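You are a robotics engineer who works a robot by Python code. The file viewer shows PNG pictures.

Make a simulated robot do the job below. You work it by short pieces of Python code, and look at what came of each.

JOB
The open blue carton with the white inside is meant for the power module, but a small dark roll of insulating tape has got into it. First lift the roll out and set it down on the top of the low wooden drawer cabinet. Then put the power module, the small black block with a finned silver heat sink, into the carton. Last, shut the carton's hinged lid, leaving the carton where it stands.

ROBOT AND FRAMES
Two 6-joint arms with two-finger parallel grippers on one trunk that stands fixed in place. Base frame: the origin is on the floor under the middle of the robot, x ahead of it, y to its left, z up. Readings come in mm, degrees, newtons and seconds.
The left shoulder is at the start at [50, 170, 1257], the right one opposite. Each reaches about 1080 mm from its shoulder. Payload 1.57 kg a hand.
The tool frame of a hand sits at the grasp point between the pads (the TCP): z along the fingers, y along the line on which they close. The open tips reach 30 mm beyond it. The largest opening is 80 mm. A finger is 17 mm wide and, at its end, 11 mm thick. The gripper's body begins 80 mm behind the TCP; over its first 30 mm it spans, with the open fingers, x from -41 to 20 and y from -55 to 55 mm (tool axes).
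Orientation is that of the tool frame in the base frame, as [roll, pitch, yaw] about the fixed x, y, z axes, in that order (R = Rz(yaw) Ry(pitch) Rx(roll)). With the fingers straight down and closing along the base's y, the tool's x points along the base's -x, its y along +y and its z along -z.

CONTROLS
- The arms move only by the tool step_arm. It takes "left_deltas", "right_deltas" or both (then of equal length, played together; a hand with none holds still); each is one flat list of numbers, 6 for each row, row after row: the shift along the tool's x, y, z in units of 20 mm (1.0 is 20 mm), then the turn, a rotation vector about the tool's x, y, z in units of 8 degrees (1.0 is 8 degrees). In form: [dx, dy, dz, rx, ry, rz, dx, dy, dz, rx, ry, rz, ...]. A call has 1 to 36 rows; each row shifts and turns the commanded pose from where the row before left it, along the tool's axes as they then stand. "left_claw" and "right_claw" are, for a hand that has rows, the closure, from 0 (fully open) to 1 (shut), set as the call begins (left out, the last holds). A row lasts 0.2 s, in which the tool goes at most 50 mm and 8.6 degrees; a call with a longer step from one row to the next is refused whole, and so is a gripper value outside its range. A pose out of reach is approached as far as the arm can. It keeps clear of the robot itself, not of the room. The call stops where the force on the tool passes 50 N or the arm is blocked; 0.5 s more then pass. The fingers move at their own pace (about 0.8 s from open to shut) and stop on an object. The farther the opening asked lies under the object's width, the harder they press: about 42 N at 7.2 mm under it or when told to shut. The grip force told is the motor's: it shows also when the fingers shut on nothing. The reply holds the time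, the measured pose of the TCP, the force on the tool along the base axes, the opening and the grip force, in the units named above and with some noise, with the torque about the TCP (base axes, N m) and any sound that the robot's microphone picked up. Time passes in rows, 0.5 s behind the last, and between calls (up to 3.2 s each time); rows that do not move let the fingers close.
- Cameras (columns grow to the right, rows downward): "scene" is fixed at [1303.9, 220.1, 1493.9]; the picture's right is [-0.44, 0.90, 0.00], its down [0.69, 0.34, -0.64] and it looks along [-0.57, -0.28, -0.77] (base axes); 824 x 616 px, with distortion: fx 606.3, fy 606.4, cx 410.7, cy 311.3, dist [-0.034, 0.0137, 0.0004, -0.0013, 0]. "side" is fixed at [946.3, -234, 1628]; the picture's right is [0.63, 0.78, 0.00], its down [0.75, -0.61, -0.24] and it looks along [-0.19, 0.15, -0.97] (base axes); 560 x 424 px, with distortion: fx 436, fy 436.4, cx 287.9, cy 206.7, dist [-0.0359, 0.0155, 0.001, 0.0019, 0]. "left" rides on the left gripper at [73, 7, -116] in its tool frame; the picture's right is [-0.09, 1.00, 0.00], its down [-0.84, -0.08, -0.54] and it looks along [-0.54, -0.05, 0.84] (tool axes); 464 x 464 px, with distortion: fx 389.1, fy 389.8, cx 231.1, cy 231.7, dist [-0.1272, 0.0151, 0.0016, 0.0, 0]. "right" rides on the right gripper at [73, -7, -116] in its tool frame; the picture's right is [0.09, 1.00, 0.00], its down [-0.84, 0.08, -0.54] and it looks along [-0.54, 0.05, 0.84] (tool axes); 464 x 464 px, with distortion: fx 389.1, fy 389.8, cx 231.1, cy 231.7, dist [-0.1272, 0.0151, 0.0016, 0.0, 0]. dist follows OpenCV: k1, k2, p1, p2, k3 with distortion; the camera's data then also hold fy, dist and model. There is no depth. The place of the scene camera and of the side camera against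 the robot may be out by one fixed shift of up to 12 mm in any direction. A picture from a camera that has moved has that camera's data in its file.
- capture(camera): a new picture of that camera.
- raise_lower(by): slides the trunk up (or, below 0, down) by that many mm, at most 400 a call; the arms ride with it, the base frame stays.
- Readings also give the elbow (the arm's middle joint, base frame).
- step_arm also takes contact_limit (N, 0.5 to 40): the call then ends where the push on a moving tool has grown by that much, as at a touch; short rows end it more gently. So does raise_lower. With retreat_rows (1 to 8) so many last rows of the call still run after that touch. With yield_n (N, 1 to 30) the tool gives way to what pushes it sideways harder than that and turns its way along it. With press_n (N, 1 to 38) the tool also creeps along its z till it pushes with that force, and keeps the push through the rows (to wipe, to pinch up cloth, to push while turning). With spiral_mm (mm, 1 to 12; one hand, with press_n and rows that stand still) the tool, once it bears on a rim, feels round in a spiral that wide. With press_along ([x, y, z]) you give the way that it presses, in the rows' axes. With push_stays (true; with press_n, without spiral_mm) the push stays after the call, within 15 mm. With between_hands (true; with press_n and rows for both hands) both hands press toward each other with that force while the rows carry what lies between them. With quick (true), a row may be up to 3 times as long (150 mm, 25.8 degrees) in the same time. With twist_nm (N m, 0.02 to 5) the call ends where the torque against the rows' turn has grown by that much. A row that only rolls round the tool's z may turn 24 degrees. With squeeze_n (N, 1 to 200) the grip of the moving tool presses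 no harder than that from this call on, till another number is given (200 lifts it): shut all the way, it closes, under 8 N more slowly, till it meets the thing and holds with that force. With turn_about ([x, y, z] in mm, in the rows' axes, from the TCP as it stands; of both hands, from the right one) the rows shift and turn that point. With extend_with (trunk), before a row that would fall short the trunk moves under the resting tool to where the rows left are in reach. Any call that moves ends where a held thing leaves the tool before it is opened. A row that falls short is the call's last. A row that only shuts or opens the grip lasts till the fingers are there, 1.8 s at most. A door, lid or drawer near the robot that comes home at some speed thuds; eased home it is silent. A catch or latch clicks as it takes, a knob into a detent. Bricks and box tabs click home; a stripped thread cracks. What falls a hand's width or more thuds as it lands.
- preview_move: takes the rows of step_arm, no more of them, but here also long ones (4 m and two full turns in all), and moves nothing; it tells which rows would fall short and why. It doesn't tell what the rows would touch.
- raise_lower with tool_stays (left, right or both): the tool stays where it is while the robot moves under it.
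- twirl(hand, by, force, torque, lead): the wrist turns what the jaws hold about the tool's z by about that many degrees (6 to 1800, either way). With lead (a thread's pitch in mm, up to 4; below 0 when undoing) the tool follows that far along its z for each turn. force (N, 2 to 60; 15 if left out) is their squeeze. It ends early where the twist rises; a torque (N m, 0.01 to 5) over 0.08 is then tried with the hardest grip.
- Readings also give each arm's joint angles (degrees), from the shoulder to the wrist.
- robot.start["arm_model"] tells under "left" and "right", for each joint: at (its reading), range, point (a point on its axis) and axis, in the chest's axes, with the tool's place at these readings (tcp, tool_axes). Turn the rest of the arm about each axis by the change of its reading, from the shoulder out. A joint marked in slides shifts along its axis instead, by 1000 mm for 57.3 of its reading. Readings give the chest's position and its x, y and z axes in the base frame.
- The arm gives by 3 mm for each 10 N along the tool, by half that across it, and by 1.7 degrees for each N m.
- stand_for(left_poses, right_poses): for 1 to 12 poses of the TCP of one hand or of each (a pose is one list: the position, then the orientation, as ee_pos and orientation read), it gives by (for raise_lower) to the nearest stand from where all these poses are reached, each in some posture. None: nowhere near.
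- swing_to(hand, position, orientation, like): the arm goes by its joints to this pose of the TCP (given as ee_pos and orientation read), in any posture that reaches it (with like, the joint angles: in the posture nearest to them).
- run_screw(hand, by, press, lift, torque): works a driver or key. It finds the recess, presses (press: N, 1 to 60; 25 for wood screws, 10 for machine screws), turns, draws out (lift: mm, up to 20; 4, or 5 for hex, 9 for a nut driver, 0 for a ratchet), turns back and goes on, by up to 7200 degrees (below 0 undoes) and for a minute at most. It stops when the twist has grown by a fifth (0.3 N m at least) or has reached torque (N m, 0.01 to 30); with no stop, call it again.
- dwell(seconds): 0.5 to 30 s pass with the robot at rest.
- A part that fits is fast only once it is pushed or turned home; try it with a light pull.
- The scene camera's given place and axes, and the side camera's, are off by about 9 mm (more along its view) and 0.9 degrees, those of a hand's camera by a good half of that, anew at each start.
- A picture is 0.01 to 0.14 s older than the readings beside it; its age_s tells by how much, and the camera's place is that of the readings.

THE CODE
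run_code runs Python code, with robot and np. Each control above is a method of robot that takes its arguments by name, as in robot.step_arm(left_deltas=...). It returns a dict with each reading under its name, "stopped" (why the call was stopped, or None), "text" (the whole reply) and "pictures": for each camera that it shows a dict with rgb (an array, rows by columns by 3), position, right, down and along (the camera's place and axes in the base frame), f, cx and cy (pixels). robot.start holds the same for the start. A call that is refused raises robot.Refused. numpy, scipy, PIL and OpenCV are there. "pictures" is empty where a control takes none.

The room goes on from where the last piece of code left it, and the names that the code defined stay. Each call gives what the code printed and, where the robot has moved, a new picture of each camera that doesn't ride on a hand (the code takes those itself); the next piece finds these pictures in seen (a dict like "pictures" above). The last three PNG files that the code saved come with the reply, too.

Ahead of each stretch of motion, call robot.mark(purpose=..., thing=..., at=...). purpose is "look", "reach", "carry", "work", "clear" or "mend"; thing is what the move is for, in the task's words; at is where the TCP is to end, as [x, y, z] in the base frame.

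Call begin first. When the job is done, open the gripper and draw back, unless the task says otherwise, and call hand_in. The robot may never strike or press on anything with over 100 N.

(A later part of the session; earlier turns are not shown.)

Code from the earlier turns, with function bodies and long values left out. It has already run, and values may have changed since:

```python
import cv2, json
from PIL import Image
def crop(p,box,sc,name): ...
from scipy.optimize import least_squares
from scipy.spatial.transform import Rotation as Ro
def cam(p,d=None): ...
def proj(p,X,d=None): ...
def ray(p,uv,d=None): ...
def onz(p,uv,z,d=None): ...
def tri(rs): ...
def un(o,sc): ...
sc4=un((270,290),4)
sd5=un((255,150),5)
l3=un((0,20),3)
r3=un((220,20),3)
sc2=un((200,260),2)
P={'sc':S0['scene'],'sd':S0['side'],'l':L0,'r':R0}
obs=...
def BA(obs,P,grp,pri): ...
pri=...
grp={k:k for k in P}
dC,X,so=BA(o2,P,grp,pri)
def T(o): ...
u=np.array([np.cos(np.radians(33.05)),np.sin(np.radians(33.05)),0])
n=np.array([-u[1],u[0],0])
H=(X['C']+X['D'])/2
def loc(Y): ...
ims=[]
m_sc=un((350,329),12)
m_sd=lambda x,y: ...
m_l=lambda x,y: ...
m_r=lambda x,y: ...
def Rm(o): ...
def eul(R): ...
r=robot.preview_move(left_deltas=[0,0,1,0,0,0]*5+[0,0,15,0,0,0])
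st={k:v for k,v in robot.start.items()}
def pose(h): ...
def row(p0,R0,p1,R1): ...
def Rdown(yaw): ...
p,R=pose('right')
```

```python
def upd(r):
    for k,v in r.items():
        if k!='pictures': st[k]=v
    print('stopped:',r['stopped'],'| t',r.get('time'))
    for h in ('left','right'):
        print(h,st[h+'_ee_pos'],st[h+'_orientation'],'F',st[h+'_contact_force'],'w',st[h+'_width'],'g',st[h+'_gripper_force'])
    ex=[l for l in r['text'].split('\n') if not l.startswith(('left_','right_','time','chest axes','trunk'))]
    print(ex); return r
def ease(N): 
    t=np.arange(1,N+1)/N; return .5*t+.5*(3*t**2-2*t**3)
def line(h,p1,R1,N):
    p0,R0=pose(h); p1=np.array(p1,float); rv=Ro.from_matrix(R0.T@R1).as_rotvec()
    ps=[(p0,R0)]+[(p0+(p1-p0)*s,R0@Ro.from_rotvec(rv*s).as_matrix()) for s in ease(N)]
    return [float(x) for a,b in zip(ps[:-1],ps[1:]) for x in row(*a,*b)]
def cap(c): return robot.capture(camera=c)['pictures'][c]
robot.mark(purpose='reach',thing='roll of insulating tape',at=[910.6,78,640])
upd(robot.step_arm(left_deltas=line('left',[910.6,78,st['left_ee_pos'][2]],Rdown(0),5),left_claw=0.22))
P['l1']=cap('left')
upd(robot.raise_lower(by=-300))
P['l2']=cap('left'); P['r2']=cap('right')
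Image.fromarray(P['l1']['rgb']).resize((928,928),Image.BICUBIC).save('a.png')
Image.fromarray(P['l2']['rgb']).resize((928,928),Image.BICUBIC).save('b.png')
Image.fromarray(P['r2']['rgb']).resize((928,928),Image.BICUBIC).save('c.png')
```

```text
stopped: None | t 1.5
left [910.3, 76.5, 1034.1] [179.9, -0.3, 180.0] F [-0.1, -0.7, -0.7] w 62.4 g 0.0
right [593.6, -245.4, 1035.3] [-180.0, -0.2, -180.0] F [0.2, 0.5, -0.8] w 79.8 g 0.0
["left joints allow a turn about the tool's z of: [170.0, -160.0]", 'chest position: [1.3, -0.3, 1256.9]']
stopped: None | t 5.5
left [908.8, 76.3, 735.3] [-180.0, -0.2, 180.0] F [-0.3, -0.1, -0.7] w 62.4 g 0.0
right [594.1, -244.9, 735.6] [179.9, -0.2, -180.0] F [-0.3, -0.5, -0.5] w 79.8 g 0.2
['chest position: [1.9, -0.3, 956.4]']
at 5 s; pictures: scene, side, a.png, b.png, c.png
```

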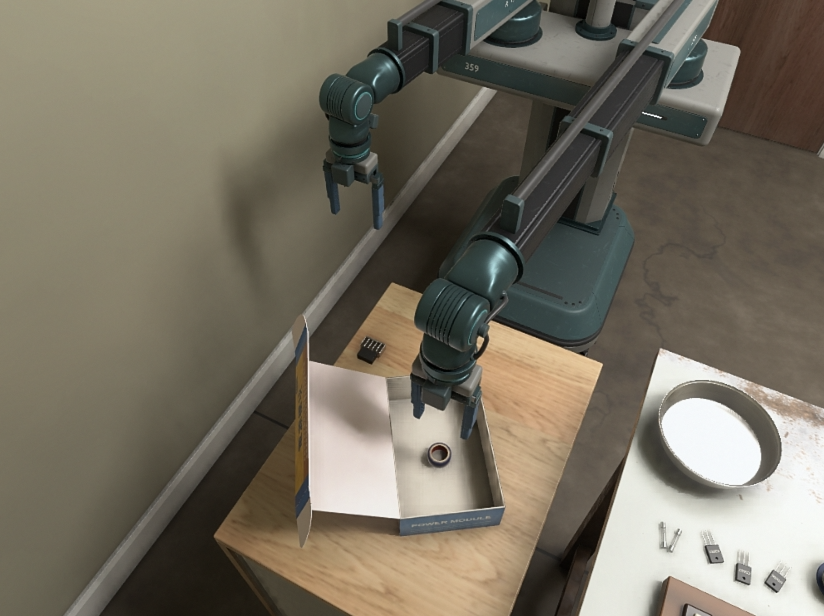

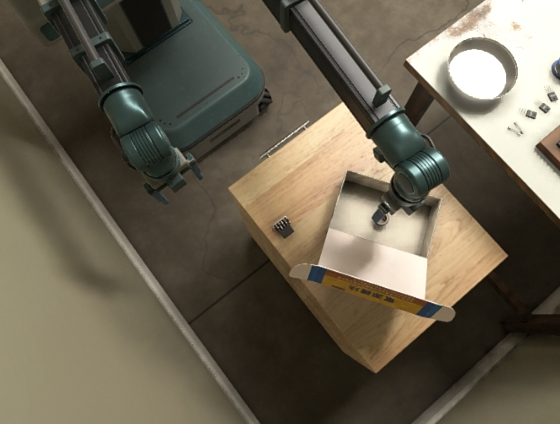

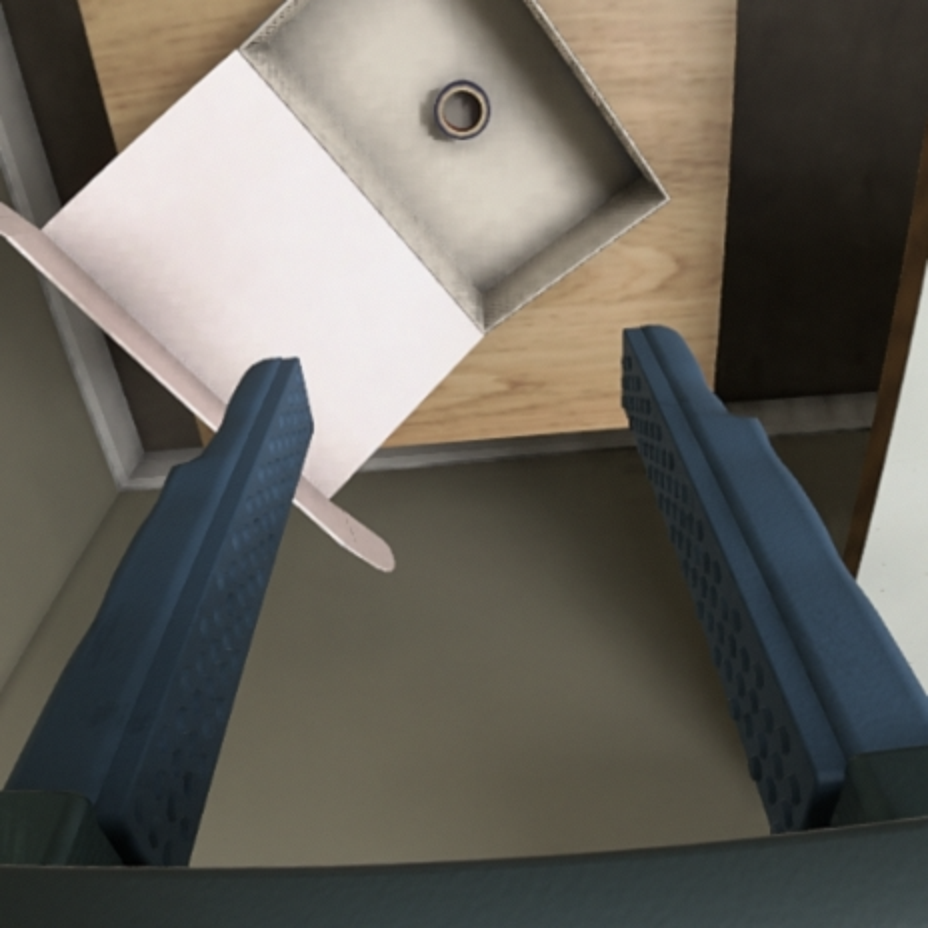

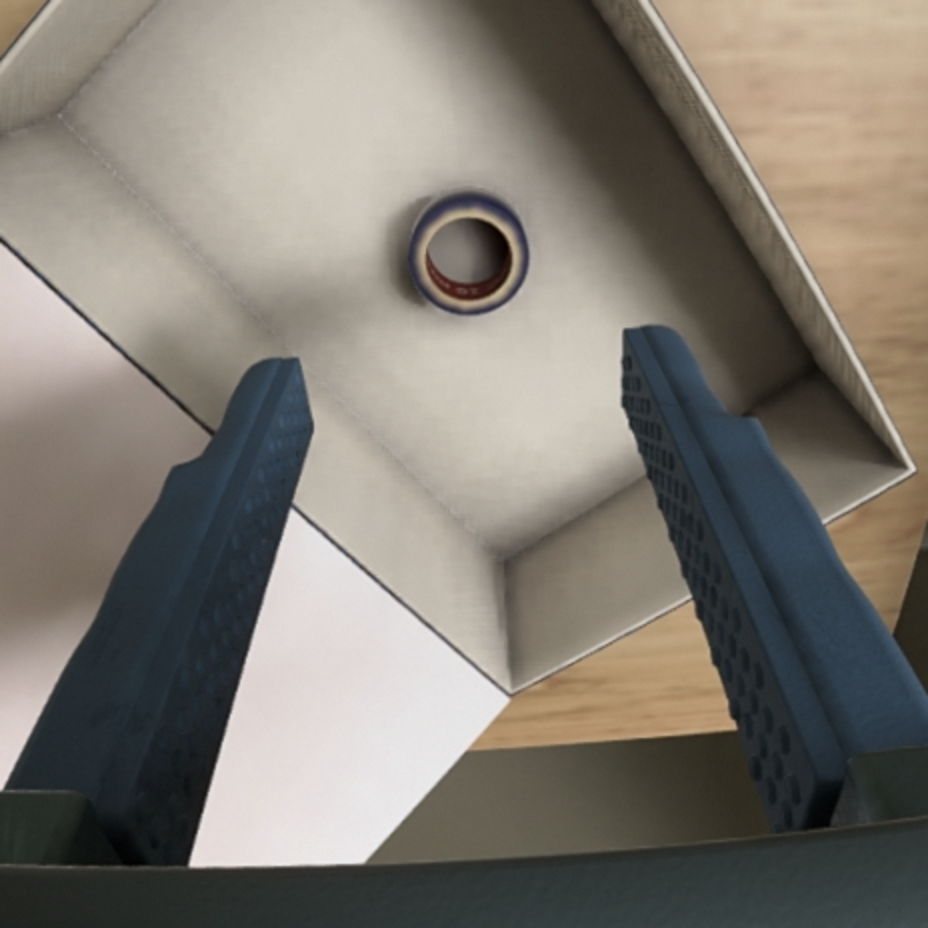

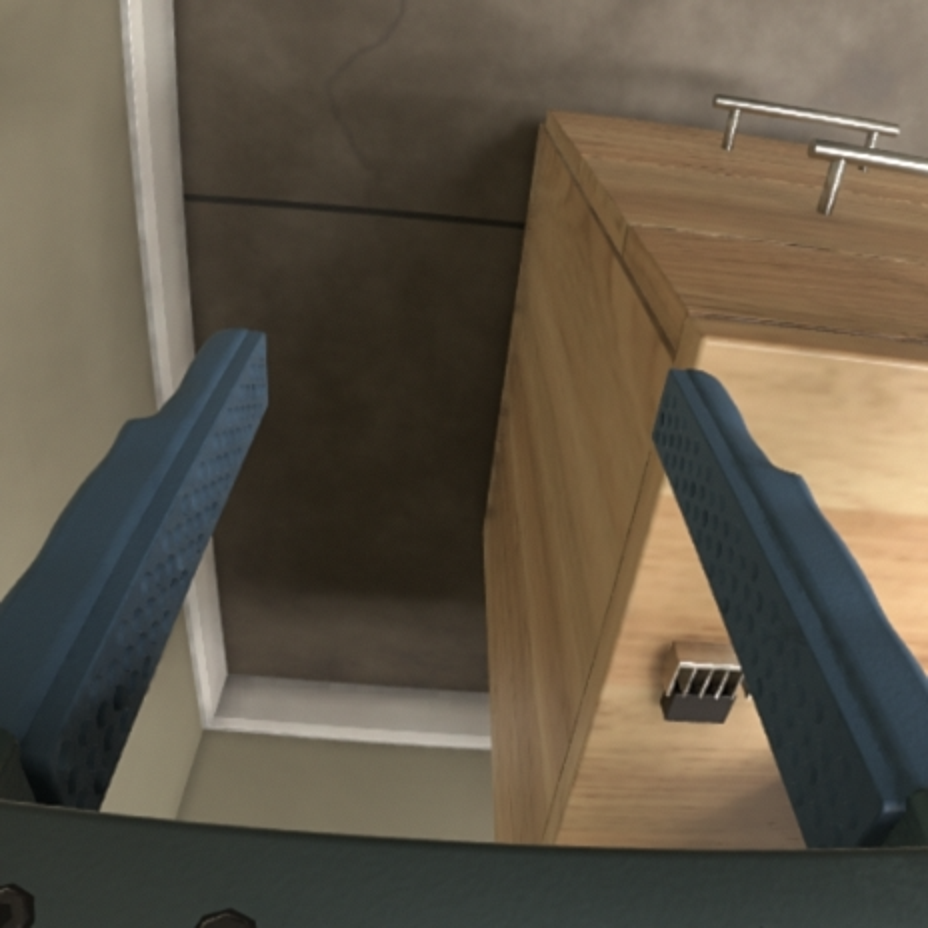

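```python
h2=un((0,0),2)
grp.update(l1='l',l2='l',r2='r')
obs['B'].update(l1=h2(668,199),l2=h2(916,472)); obs['C'].update(l1=h2(238,49)); obs['D'].update(l1=h2(485,335),l2=h2(511,696))
obs['F'].update(l1=h2(331,499)); obs['roll'].update(l1=h2(461.5,110),l2=h2(468,259)); obs['K1'].update(r2=h2(702,336))
obs['E']={'l1':h2(42,228),'r':r3(166,903)}
obs['Din']={'l':l3(566,594),'l1':h2(482,294),'l2':h2(501,560)}
obs['bfr']={'sc':m_sc(85,310),'sd':m_sd(772,392),'l':m_l(192,970),'r':m_r(622,902),'r2':h2(669,721)}
obs['bfl']={'sc':m_sc(268,385),'sd':m_sd(890,300),'l':m_l(425,938),'r':m_r(828,918),'r2':h2(724,724)}
pl,Rl=pose('left'); pr,Rr=pose('right')
known=[('l2',pl+Rl@[8.5,-31.2,30],h2(299,358)),('l2',pl+Rl@[-8.5,-31.2,30],h2(314,426)),('l2',pl+Rl@[8.5,31.2,30],h2(624,330)),('l2',pl+Rl@[-8.5,31.2,30],h2(622,402)),
('r2',pr+Rr@[8.5,-39.9,30],h2(266,333)),('r2',pr+Rr@[-8.5,-39.9,30],h2(268,403)),('r2',pr+Rr@[8.5,39.9,30],h2(669,369)),('r2',pr+Rr@[-8.5,39.9,30],h2(652,436))]
for c,Y,uv in known: print(c,(proj(P[c],Y)[0]-uv).round(1),(proj(P[c],Y,dC[grp[c]])[0]-uv).round(1))
def BA(obs,P,grp,pri,known=(),kw=1.5):
    ks=list(obs); gs=list(pri)
    x0=np.r_[np.zeros(6*len(gs)),np.concatenate([tri([ray(P[c],uv) for c,uv in obs[k].items()]) for k in ks])]
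    def up(x):
        return {g:x[6*i:6*i+6] for i,g in enumerate(gs)},{k:x[6*len(gs)+3*i:6*len(gs)+3*i+3] for i,k in enumerate(ks)}
    def res(x):
        d,X=up(x); r=[]
        for k in ks:
            for c,uv in obs[k].items(): r+=list((proj(P[c],X[k],d[grp[c]])[0]-uv)/0.7)
        for c,Y,uv in known: r+=list((proj(P[c],Y,d[grp[c]])[0]-uv)/kw)
        for g in gs: r+=list(d[g]/pri[g])
        for grpk in (['K1','K2','K3','K4','A0'],['A','B','C','D']):
            z=np.array([X[k][2] for k in grpk if k in X]); r+=list((z-z.mean())/0.7)
        return np.array(r)
    so=least_squares(res,x0,loss='soft_l1'); return up(so.x)+(so,)
for kn in ((),known):
    dC,X,so=BA(obs,P,grp,pri,kn)
    print(so.cost)
    for g in dC: print(g,dC[g].round(2))
    for k in X: print(k,X[k].round(1),max(np.abs(proj(P[c],X[k],dC[grp[c]])[0]-uv).max().round(1) for c,uv in obs[k].items()))
im=Image.fromarray(seen['scene']['rgb']).crop((300,150,520,470)).resize((880,1280),Image.BICUBIC); a=np.array(im)
for c,Y,uv in known:
    q=(proj(P['sc'],Y,dC['sc'])[0]-[300,150]+.5)*4; cv2.circle(a,tuple(int(v) for v in q),2,(255,0,0),-1)
Image.fromarray(a).save('a.png')
```

```text
l2 [ 2.1 -1.7] [ 5.6 -5.3]
l2 [ 2.4 -0.2] [ 6.  -3.4]
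l2 [-8.5 -0.8] [-3.4 -5.8]
l2 [-7.5  0.1] [-2.5 -4.4]
r2 [4.9 1. ] [4.2 3.4]
r2 [5.1 2.7] [4.4 4.1]
r2 [-2.7 -0.5] [-8.   1.8]
r2 [-2.9  1. ] [-7.9  2.4]
23.547033277215498
sc [ 2.07  7.36  2.95  0.82 -0.01  0.41]
sd [ 1.21  0.28 -7.67 -0.12  0.07  0.07]
l [-0.15  0.25  0.9   0.3  -0.08 -0.08]
r [-0.86 -0.95 -2.92  0.09 -0.27  0.02]
A [778.3  78.3 673.6] 0.3
B [966.6 202.2 673.8] 1.6
C [857.1 -42.5 673.9] 0.7
D [1046.7   81.2  673.9] 1.2
F [1117.4  -24.3  746.8] 1.2
A0 [777.5  78.3 602.9] 0.5
K1 [ 617.5 -158.7  602.5] 0.6
K2 [619.8 261.5 602.7] 0.3
K3 [1167.7 -160.1  602.6] 0.3
K4 [1169.9  260.   602.5] 1.1
roll [911.7  78.9 623. ] 0.6
T1 [678.  324.1 762.4] 0.3
E [ 927.  -149.7  747.9] 0.0
Din [1043.3   80.6  606.3] 1.7
bfr [ 803.9 -128.6  616.7] 0.8
bfl [ 804.5 -100.   616.2] 0.6
33.395630758199786
sc [ 1.08 12.94  9.65  0.84  0.04  0.34]
sd [1.42 1.6  0.9  0.02 0.02 0.03]
l [-1.37 -1.94  8.69  0.33 -0.1  -0.06]
r [-0.08 -0.18  5.69 -0.06 -0.17  0.1 ]
A [780.9  77.1 666.7] 0.5
B [968.6 200.5 666.7] 1.5
C [859.4 -43.5 667. ] 0.9
D [1048.4   79.9  666.9] 0.9
F [1119.   -25.2  740.2] 1.5
A0 [780.   77.1 597. ] 0.6
K1 [ 621.3 -158.8  596.8] 0.4
K2 [623.6 259.6 596.9] 0.2
K3 [1169.1 -160.7  596.8] 0.4
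K4 [1171.4  258.4  596.7] 1.3
roll [913.8  77.6 616.1] 0.7
T1 [680.8 322.3 755.1] 0.3
E [ 929.  -150.   742.1] 0.1
Din [1045.9   79.2  598.4] 1.7
bfr [ 806.4 -129.   610.7] 1.0
bfl [ 807.  -100.5  610.1] 0.5
at 5 s; pictures: a.png
```

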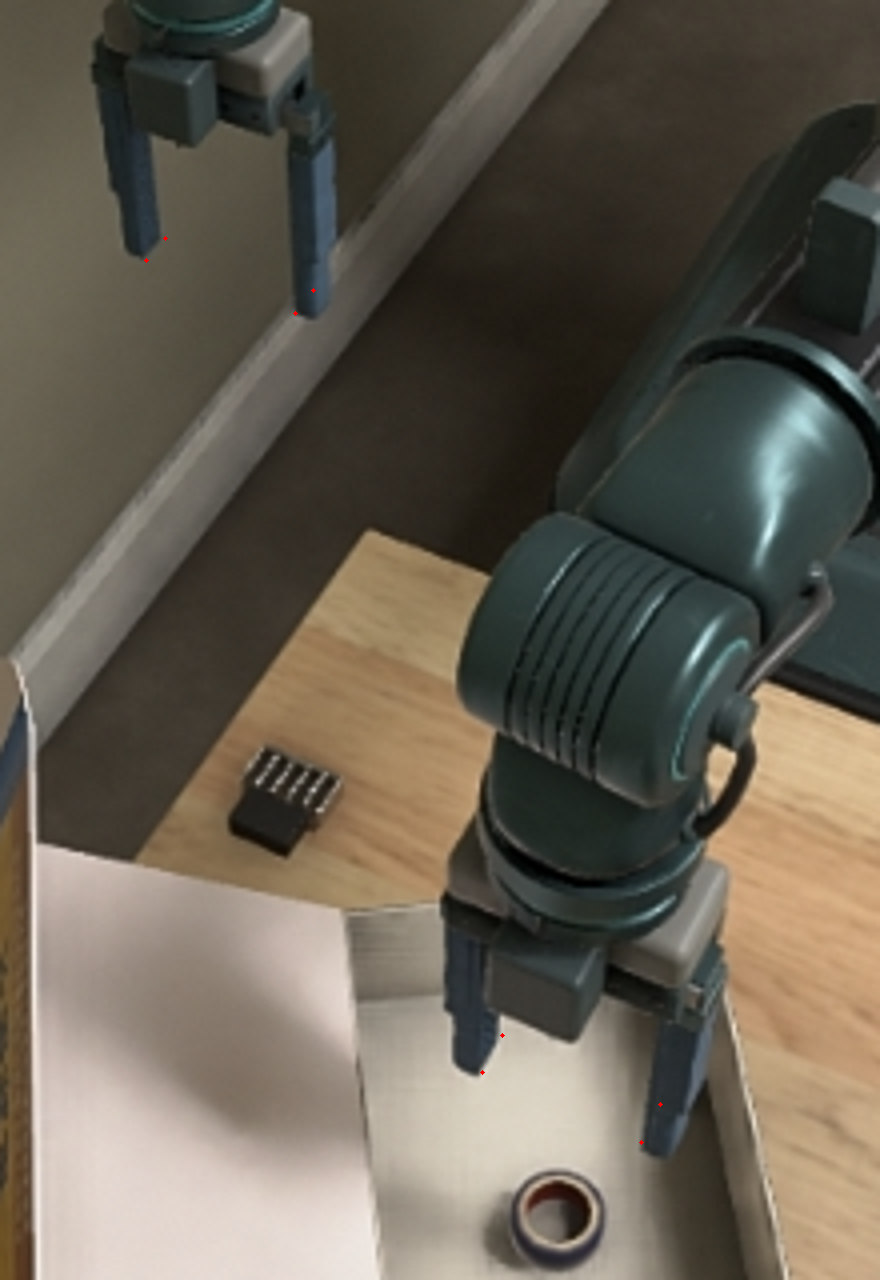

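```python
known=[('l2',pl+Rl@[8.5,-33,30],h2(299,358)),('l2',pl+Rl@[-8.5,-33,30],h2(314,426)),('l2',pl+Rl@[8.5,33,30],h2(624,330)),('l2',pl+Rl@[-8.5,33,30],h2(622,402)),
('r2',pr+Rr@[8.5,-41.7,30],h2(266,333)),('r2',pr+Rr@[-8.5,-41.7,30],h2(268,403)),('r2',pr+Rr@[8.5,41.7,30],h2(669,369)),('r2',pr+Rr@[-8.5,41.7,30],h2(652,436))]
dC,X,so=BA(obs,P,grp,pri,known)
for k in X: print(k,X[k].round(1))
upd(robot.raise_lower(by=638.5-735.0,contact_limit=6))
P['l3']=cap('left')
Image.fromarray(P['l3']['rgb']).resize((928,928),Image.BICUBIC).save('a.png')
```

```text
A [777.7  77.2 673. ]
B [965.3 200.8 673. ]
C [856.3 -43.4 673.3]
D [1045.3   80.2  673.2]
F [1115.8  -24.8  746.7]
A0 [776.7  77.3 603.2]
K1 [ 618.3 -159.   602.9]
K2 [619.9 259.6 603. ]
K3 [1166.  -160.   602.9]
K4 [1167.7  258.9  602.8]
roll [910.6  77.8 622.4]
T1 [677.5 322.2 761.6]
E [ 925.8 -149.8  748.4]
Din [1042.6   79.5  604.8]
bfr [ 803.3 -128.9  616.8]
bfl [ 803.9 -100.5  616.2]
stopped: None | t 12.3
left [909.3, 76.6, 637.5] [-180.0, -0.2, 180.0] F [-0.4, -0.3, -0.6] w 62.4 g 0.0
right [593.9, -244.9, 638.0] [179.9, -0.2, -180.0] F [0.5, -0.1, 0.6] w 79.8 g 0.0
['chest position: [2.2, 0.6, 859.0]']
at 12 s; pictures: scene, side, a.png
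```

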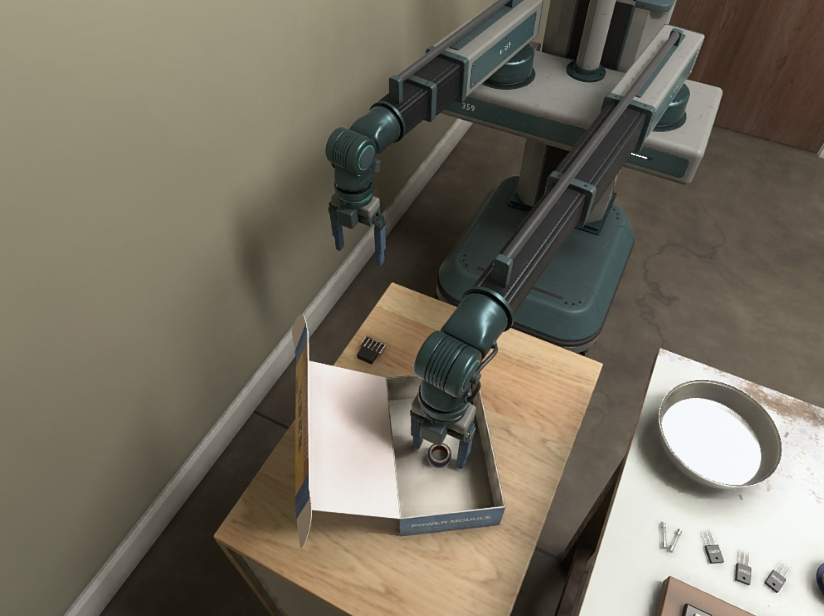

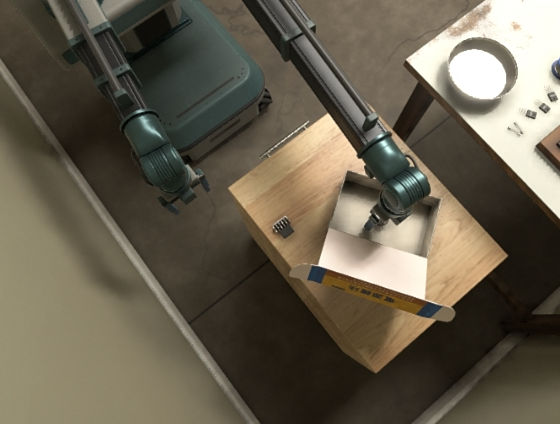

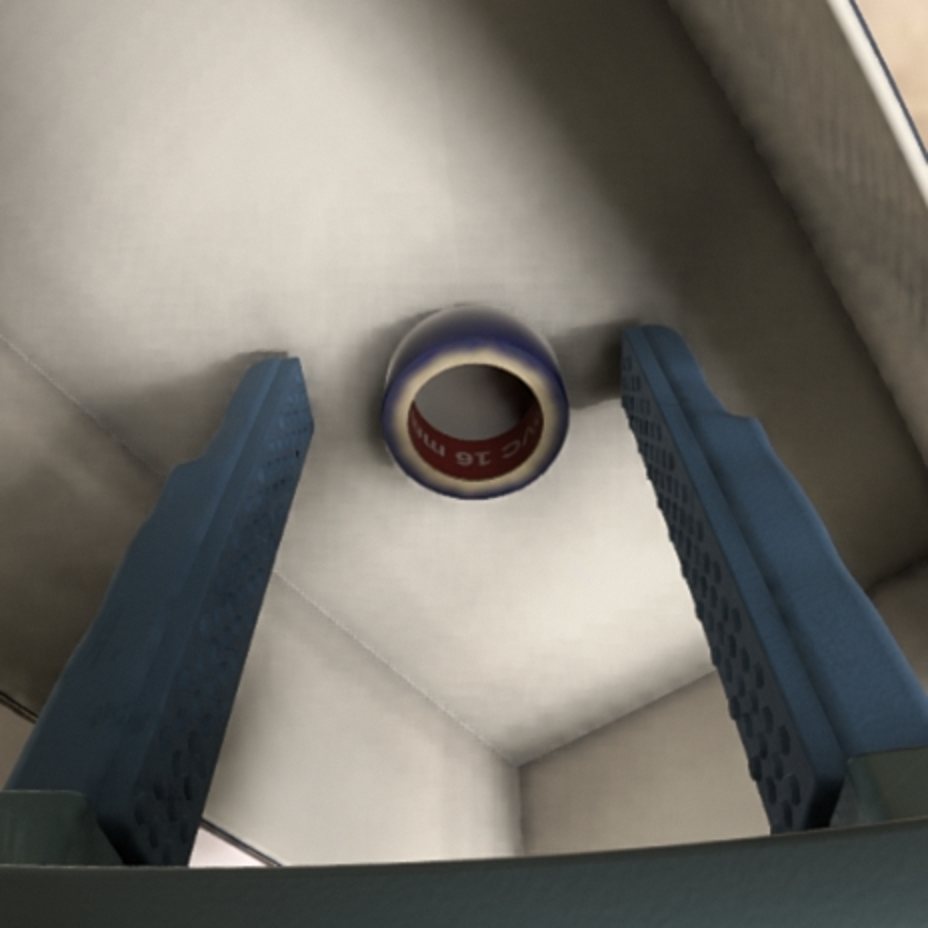

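```python
upd(robot.step_arm(left_deltas=[0]*6,left_claw=1.0,squeeze_n=15))
if 25<st['left_width']<42:
    robot.mark(purpose='carry',thing='roll of insulating tape',at=[715,170,636])
    upd(robot.raise_lower(by=95))
P['l4']=cap('left')
Image.fromarray(P['l4']['rgb']).resize((928,928),Image.BICUBIC).save('a.png')
```

```text
stopped: None | t 15.2
left [909.8, 76.5, 637.5] [179.9, -0.1, 180.0] F [0.6, 0.0, 0.7] w 34.9 g 12.8
right [594.1, -245.0, 638.0] [179.9, -0.2, -180.0] F [1.2, -0.1, 0.1] w 79.8 g 0.2
["left joints allow a turn about the tool's z of: [170.0, -160.0]", 'chest position: [2.2, 0.6, 859.0]']
stopped: None | t 16.8
left [909.3, 76.0, 732.7] [-180.0, -0.1, 180.0] F [-1.0, 0.2, 0.1] w 34.9 g 12.5
right [593.8, -245.8, 733.2] [-180.0, -0.2, -180.0] F [-1.2, 0.2, -0.5] w 79.8 g 0.1
['chest position: [1.2, 0.5, 955.0]']
at 17 s; pictures: scene, side, a.png
```

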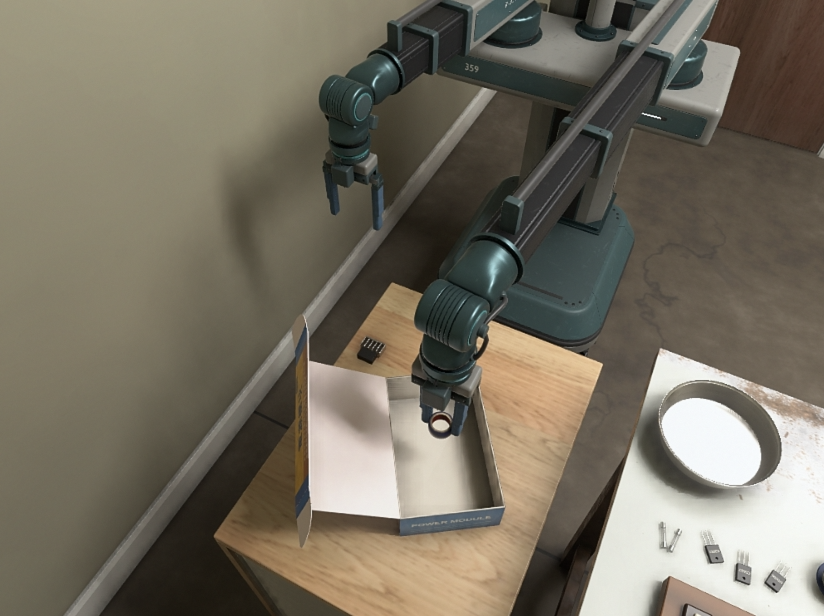

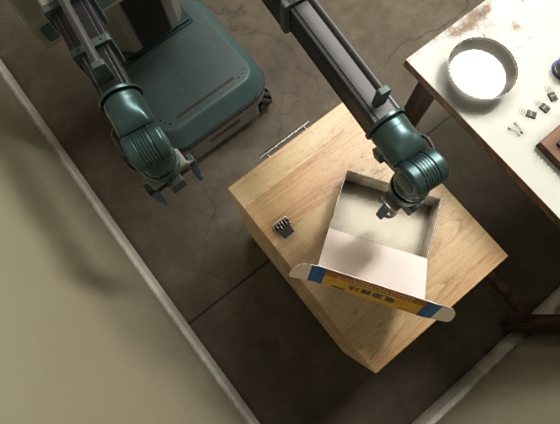

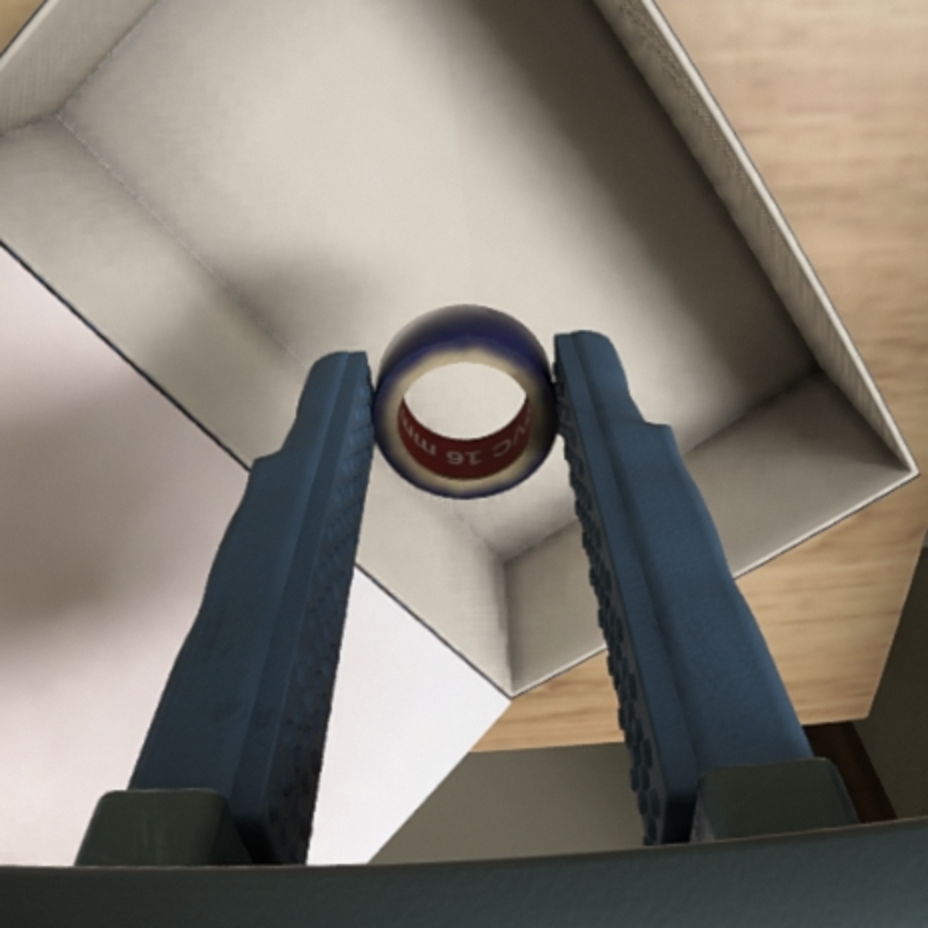

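```python
ld=line('left',[715,165,st['left_ee_pos'][2]],Rdown(0),7); rd=line('right',[776,-114.5,st['right_ee_pos'][2]],Rdown(0),7)
pv=robot.preview_move(left_deltas=ld,right_deltas=rd)['text']; print(pv)
if 'every row' in pv:
    upd(robot.step_arm(left_deltas=ld,right_deltas=rd,right_claw=0.2))
P['r3']=cap('right');P['l5']=cap('left'); grp.update(r3='r',l5='l',l3='l',l4='l')
Image.fromarray(P['r3']['rgb']).resize((928,928),Image.BICUBIC).save('a.png')
Image.fromarray(P['l5']['rgb']).resize((928,928),Image.BICUBIC).save('b.png')
```

```text
every row is in reach
stopped: None | t 19.1
left [714.6, 165.9, 733.9] [-180.0, -0.1, 180.0] F [0.6, -0.2, -0.5] w 34.9 g 12.5
right [777.2, -113.8, 732.7] [179.9, 0.0, -180.0] F [-0.1, -0.6, 0.6] w 63.9 g 0.1
["left joints allow a turn about the tool's z of: [170.0, -170.0]", "right joints allow a turn about the tool's z of: [160.0, -170.0]", 'chest position: [1.1, 0.8, 955.0]']
at 19 s; pictures: scene, side, a.png, b.png
```

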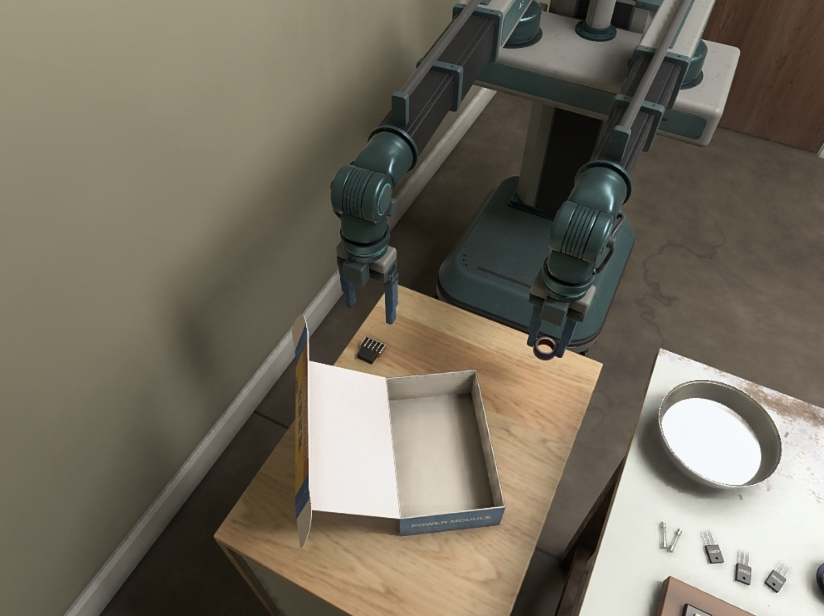

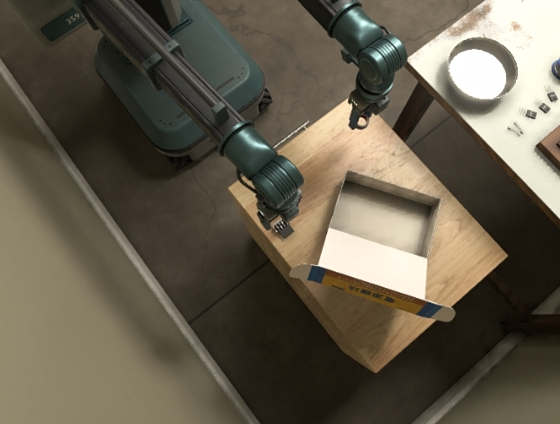

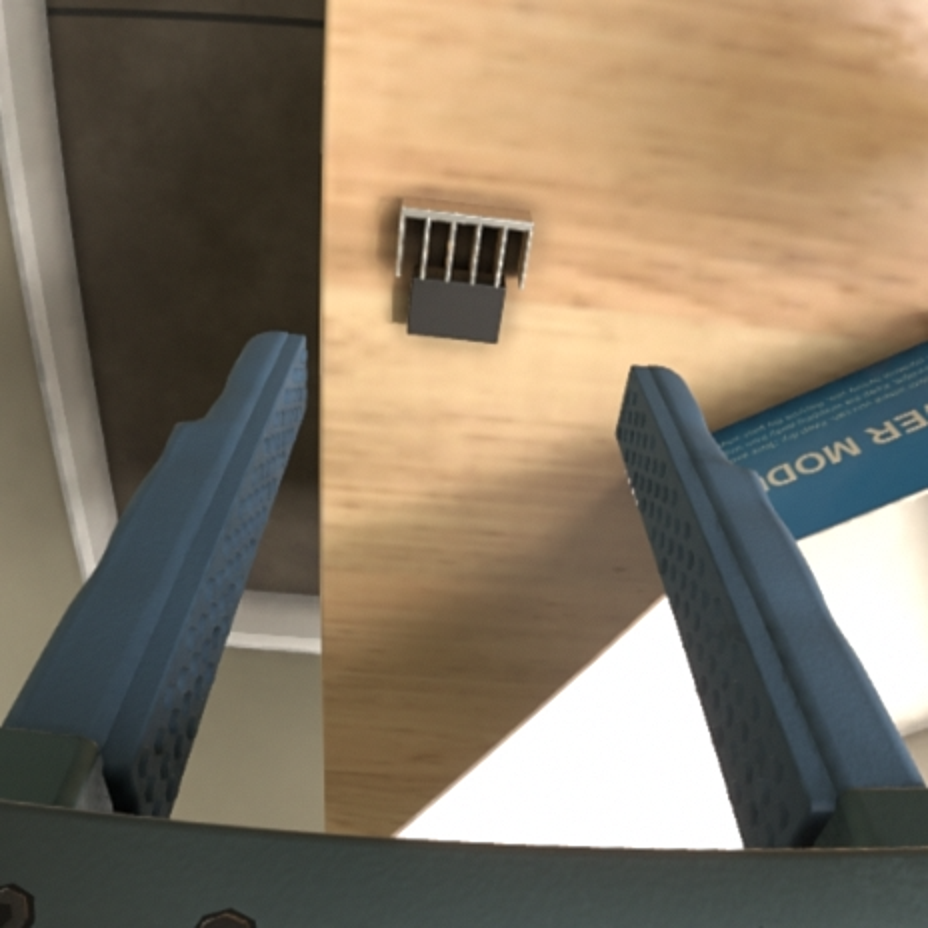

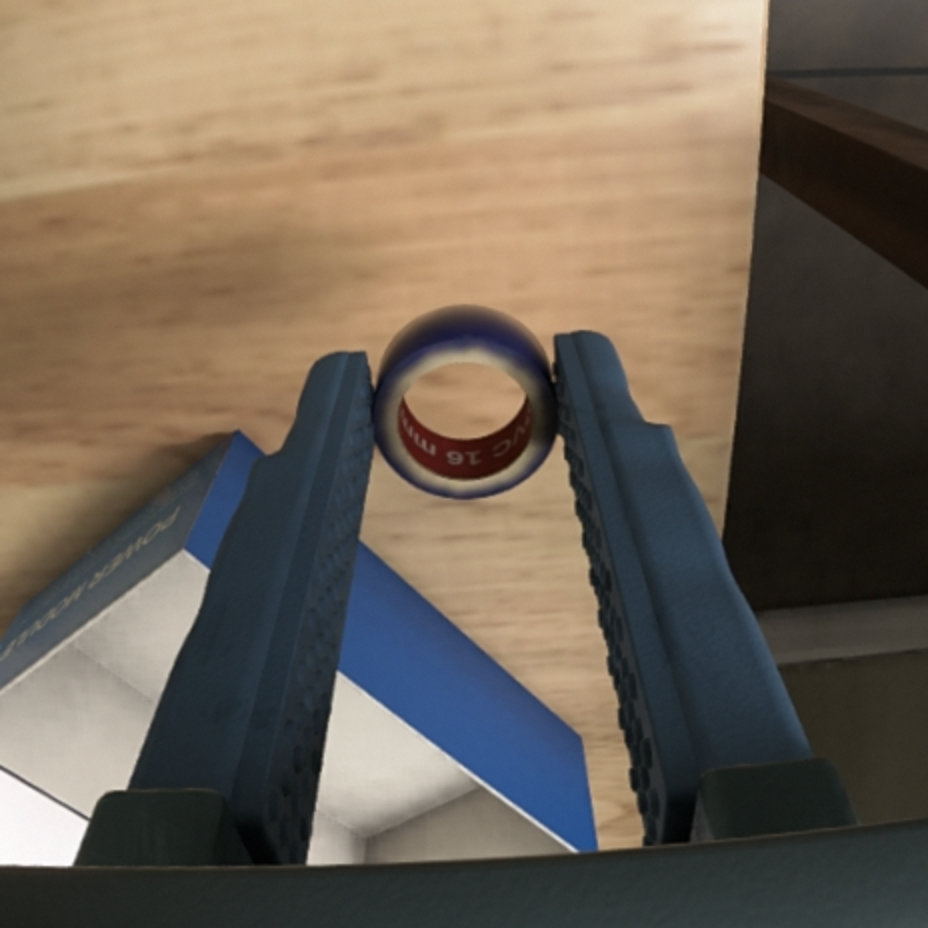

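```python
cs=[onz(P['r3'],h2(*uv),616.5,dC['r']).round(1) for uv in ((402,207),(533,223),(397,277),(523,289),(407,334),(498,344))]
print(cs)
mid=np.mean(cs[:4],axis=0); print(mid)
if abs(mid[1]-st['right_ee_pos'][1])<4 and abs(mid[0]-st['right_ee_pos'][0])<8:
    upd(robot.raise_lower(by=-97.5,contact_limit=4))
    P['r4']=cap('right');P['l6']=cap('left'); grp.update(r4='r',l6='l')
    Image.fromarray(P['r4']['rgb']).resize((928,928),Image.BICUBIC).save('a.png')
    Image.fromarray(P['l6']['rgb']).resize((928,928),Image.BICUBIC).save('b.png')
```

```text
[array([ 763.9, -134.3,  616.5]), array([765. , -94.7, 616.5]), array([ 785.9, -134.6,  616.5]), array([786.1, -94.9, 616.5]), array([ 804.8, -130.3,  616.5]), array([ 805.6, -100.5,  616.5])]
[ 775.225 -114.625  616.5  ]
stopped: None | t 25.6
left [715.3, 164.8, 636.6] [-180.0, -0.1, 180.0] F [0.2, 0.2, 0.1] w 34.9 g 12.5
right [775.5, -113.9, 636.6] [179.9, 0.0, -180.0] F [-0.3, -0.4, 0.0] w 63.9 g 0.0
['chest position: [0.3, -0.6, 856.4]']
at 26 s; pictures: scene, side, a.png, b.png
```

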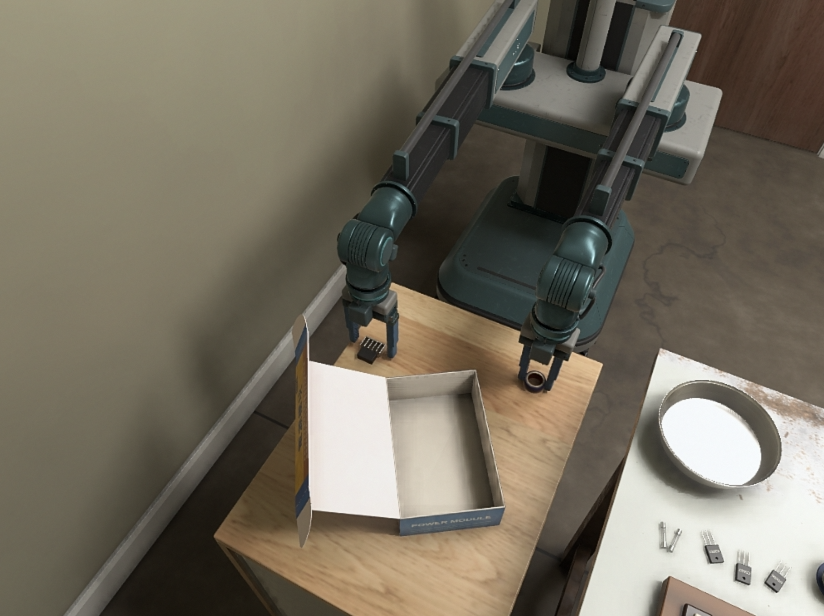

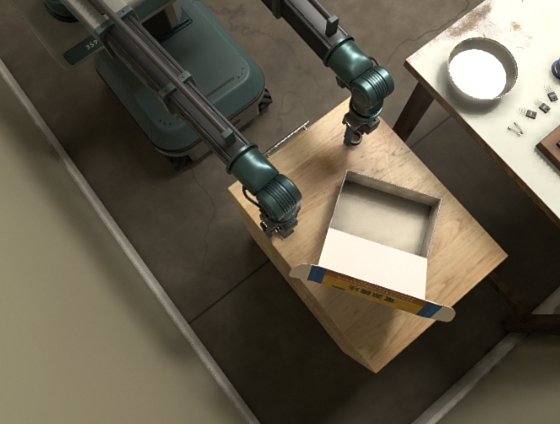

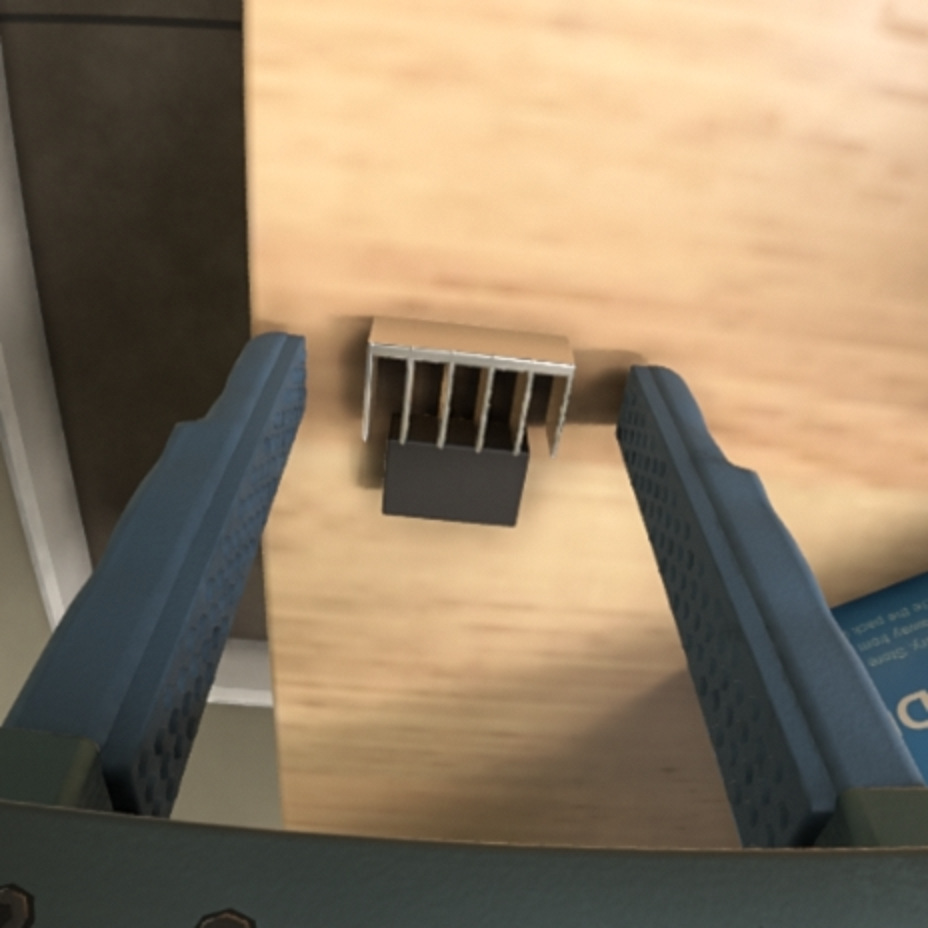

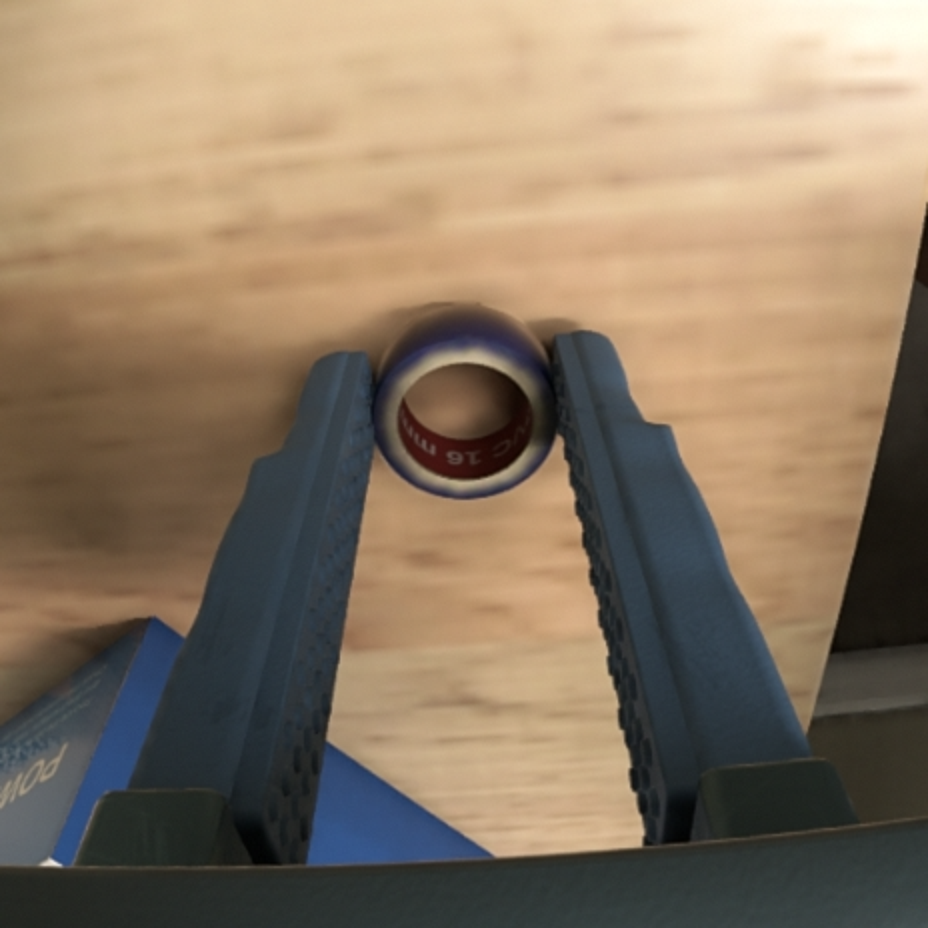

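```python
upd(robot.raise_lower(by=-1.5,contact_limit=3))
robot.mark(purpose='clear',thing='roll of insulating tape',at=[715,165,635])
upd(robot.step_arm(left_deltas=[0]*6,left_claw=0.25))
robot.mark(purpose='reach',thing='power module',at=[776,-114,635])
upd(robot.step_arm(right_deltas=[0]*6,right_claw=1.0,squeeze_n=15))
zg=st['right_ee_pos'][2]
Image.fromarray(np.hstack([cap('left')['rgb'],cap('right')['rgb']])).save('a.png')
```

```text
stopped: None | t 26.4
left [714.4, 164.7, 634.4] [-180.0, -0.1, 180.0] F [-0.3, -0.2, -0.8] w 34.9 g 13.0
right [775.2, -114.4, 635.5] [179.9, 0.0, -180.0] F [0.2, -1.1, 0.1] w 63.9 g 0.0
['chest position: [2.4, -0.0, 854.6]']
stopped: None | t 27.5
left [714.0, 165.0, 634.5] [179.7, 0.3, 179.9] F [0.9, -0.2, -0.7] w 59.9 g 0.1
right [775.2, -114.4, 635.6] [179.9, 0.0, -180.0] F [0.1, 0.4, -0.1] w 63.9 g 0.1
["left joints allow a turn about the tool's z of: [170.0, -170.0]", 'chest position: [2.4, -0.0, 854.7]']
stopped: None | t 30.2
left [714.0, 165.0, 634.6] [179.7, 0.3, 179.9] F [0.1, 0.3, 1.4] w 59.9 g 0.1
right [775.3, -114.7, 635.7] [-179.9, 0.0, -180.0] F [0.1, 0.8, 0.4] w 39.5 g 12.2
["right joints allow a turn about the tool's z of: [160.0, -170.0]", 'chest position: [2.4, -0.0, 854.7]']
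at 30 s; pictures: scene, side, a.png
```

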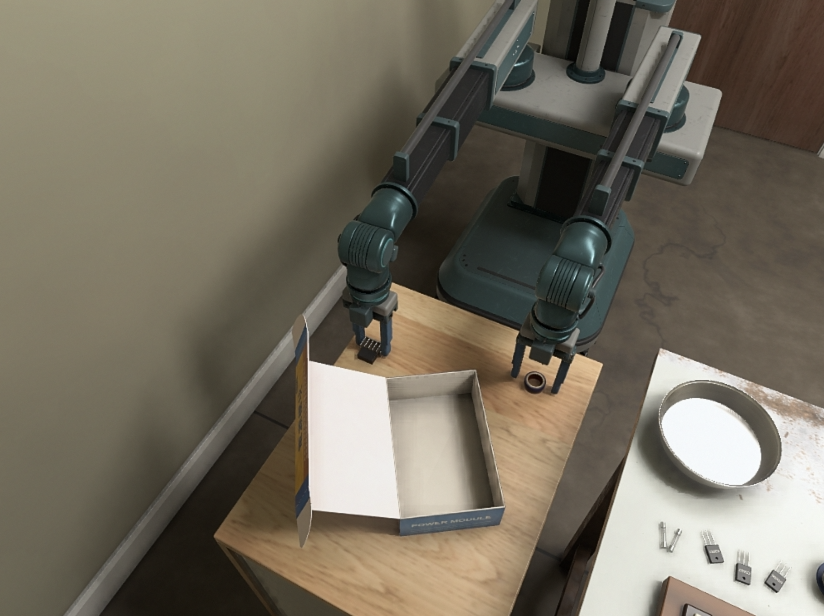

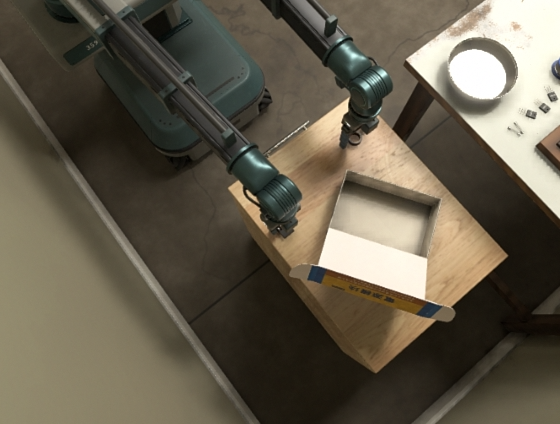

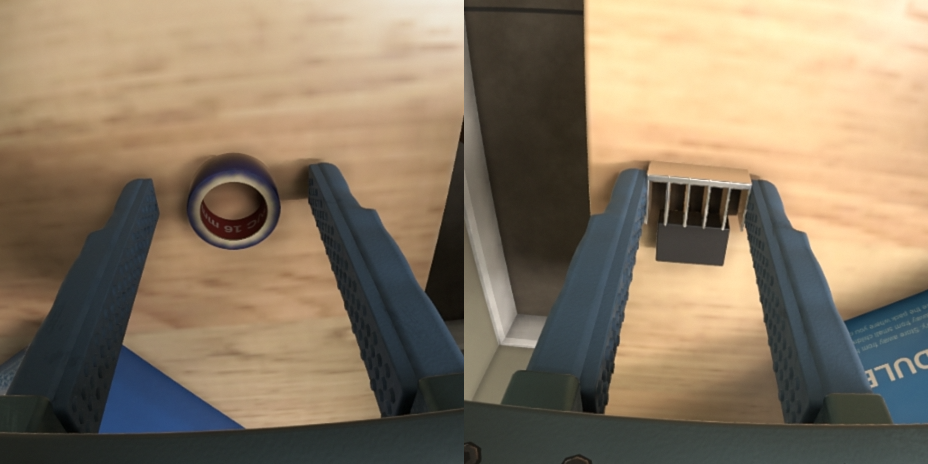

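```python
robot.mark(purpose='carry',thing='power module',at=[874,56,638])
upd(robot.raise_lower(by=95))
ld=line('left',[500,195,st['left_ee_pos'][2]],Rdown(0),7); rd=line('right',[874,56,st['right_ee_pos'][2]],Rdown(0),7)
pv=robot.preview_move(left_deltas=ld,right_deltas=rd)['text']; print(pv)
if 'every row' in pv and st['right_width']>35:
    upd(robot.step_arm(left_deltas=ld,right_deltas=rd))
P['r5']=cap('right');P['l7']=cap('left'); grp.update(r5='r',l7='l')
Image.fromarray(P['r5']['rgb']).resize((928,928),Image.BICUBIC).save('a.png')
Image.fromarray(P['l7']['rgb']).resize((928,928),Image.BICUBIC).save('b.png')
```

```text
stopped: None | t 31.8
left [714.5, 165.5, 730.3] [179.8, 0.3, 180.0] F [0.5, 0.5, -0.5] w 59.9 g 0.1
right [776.5, -113.5, 729.6] [-179.9, 0.0, -180.0] F [-1.0, 0.1, 0.1] w 39.5 g 12.4
['chest position: [2.2, -0.1, 951.4]']
every row is in reach
stopped: None | t 33.7
left [500.8, 195.2, 730.3] [179.9, 0.0, -179.9] F [-1.1, 0.9, -1.1] w 59.9 g 0.1
right [873.3, 56.1, 728.6] [179.6, 0.0, 180.0] F [0.3, 0.2, -0.4] w 39.5 g 12.4
["left joints allow a turn about the tool's z of: [160.0, -170.0]", "right joints allow a turn about the tool's z of: [150.0, -180.0]", 'chest position: [1.9, 0.2, 951.4]']
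at 34 s; pictures: scene, side, a.png, b.png
```

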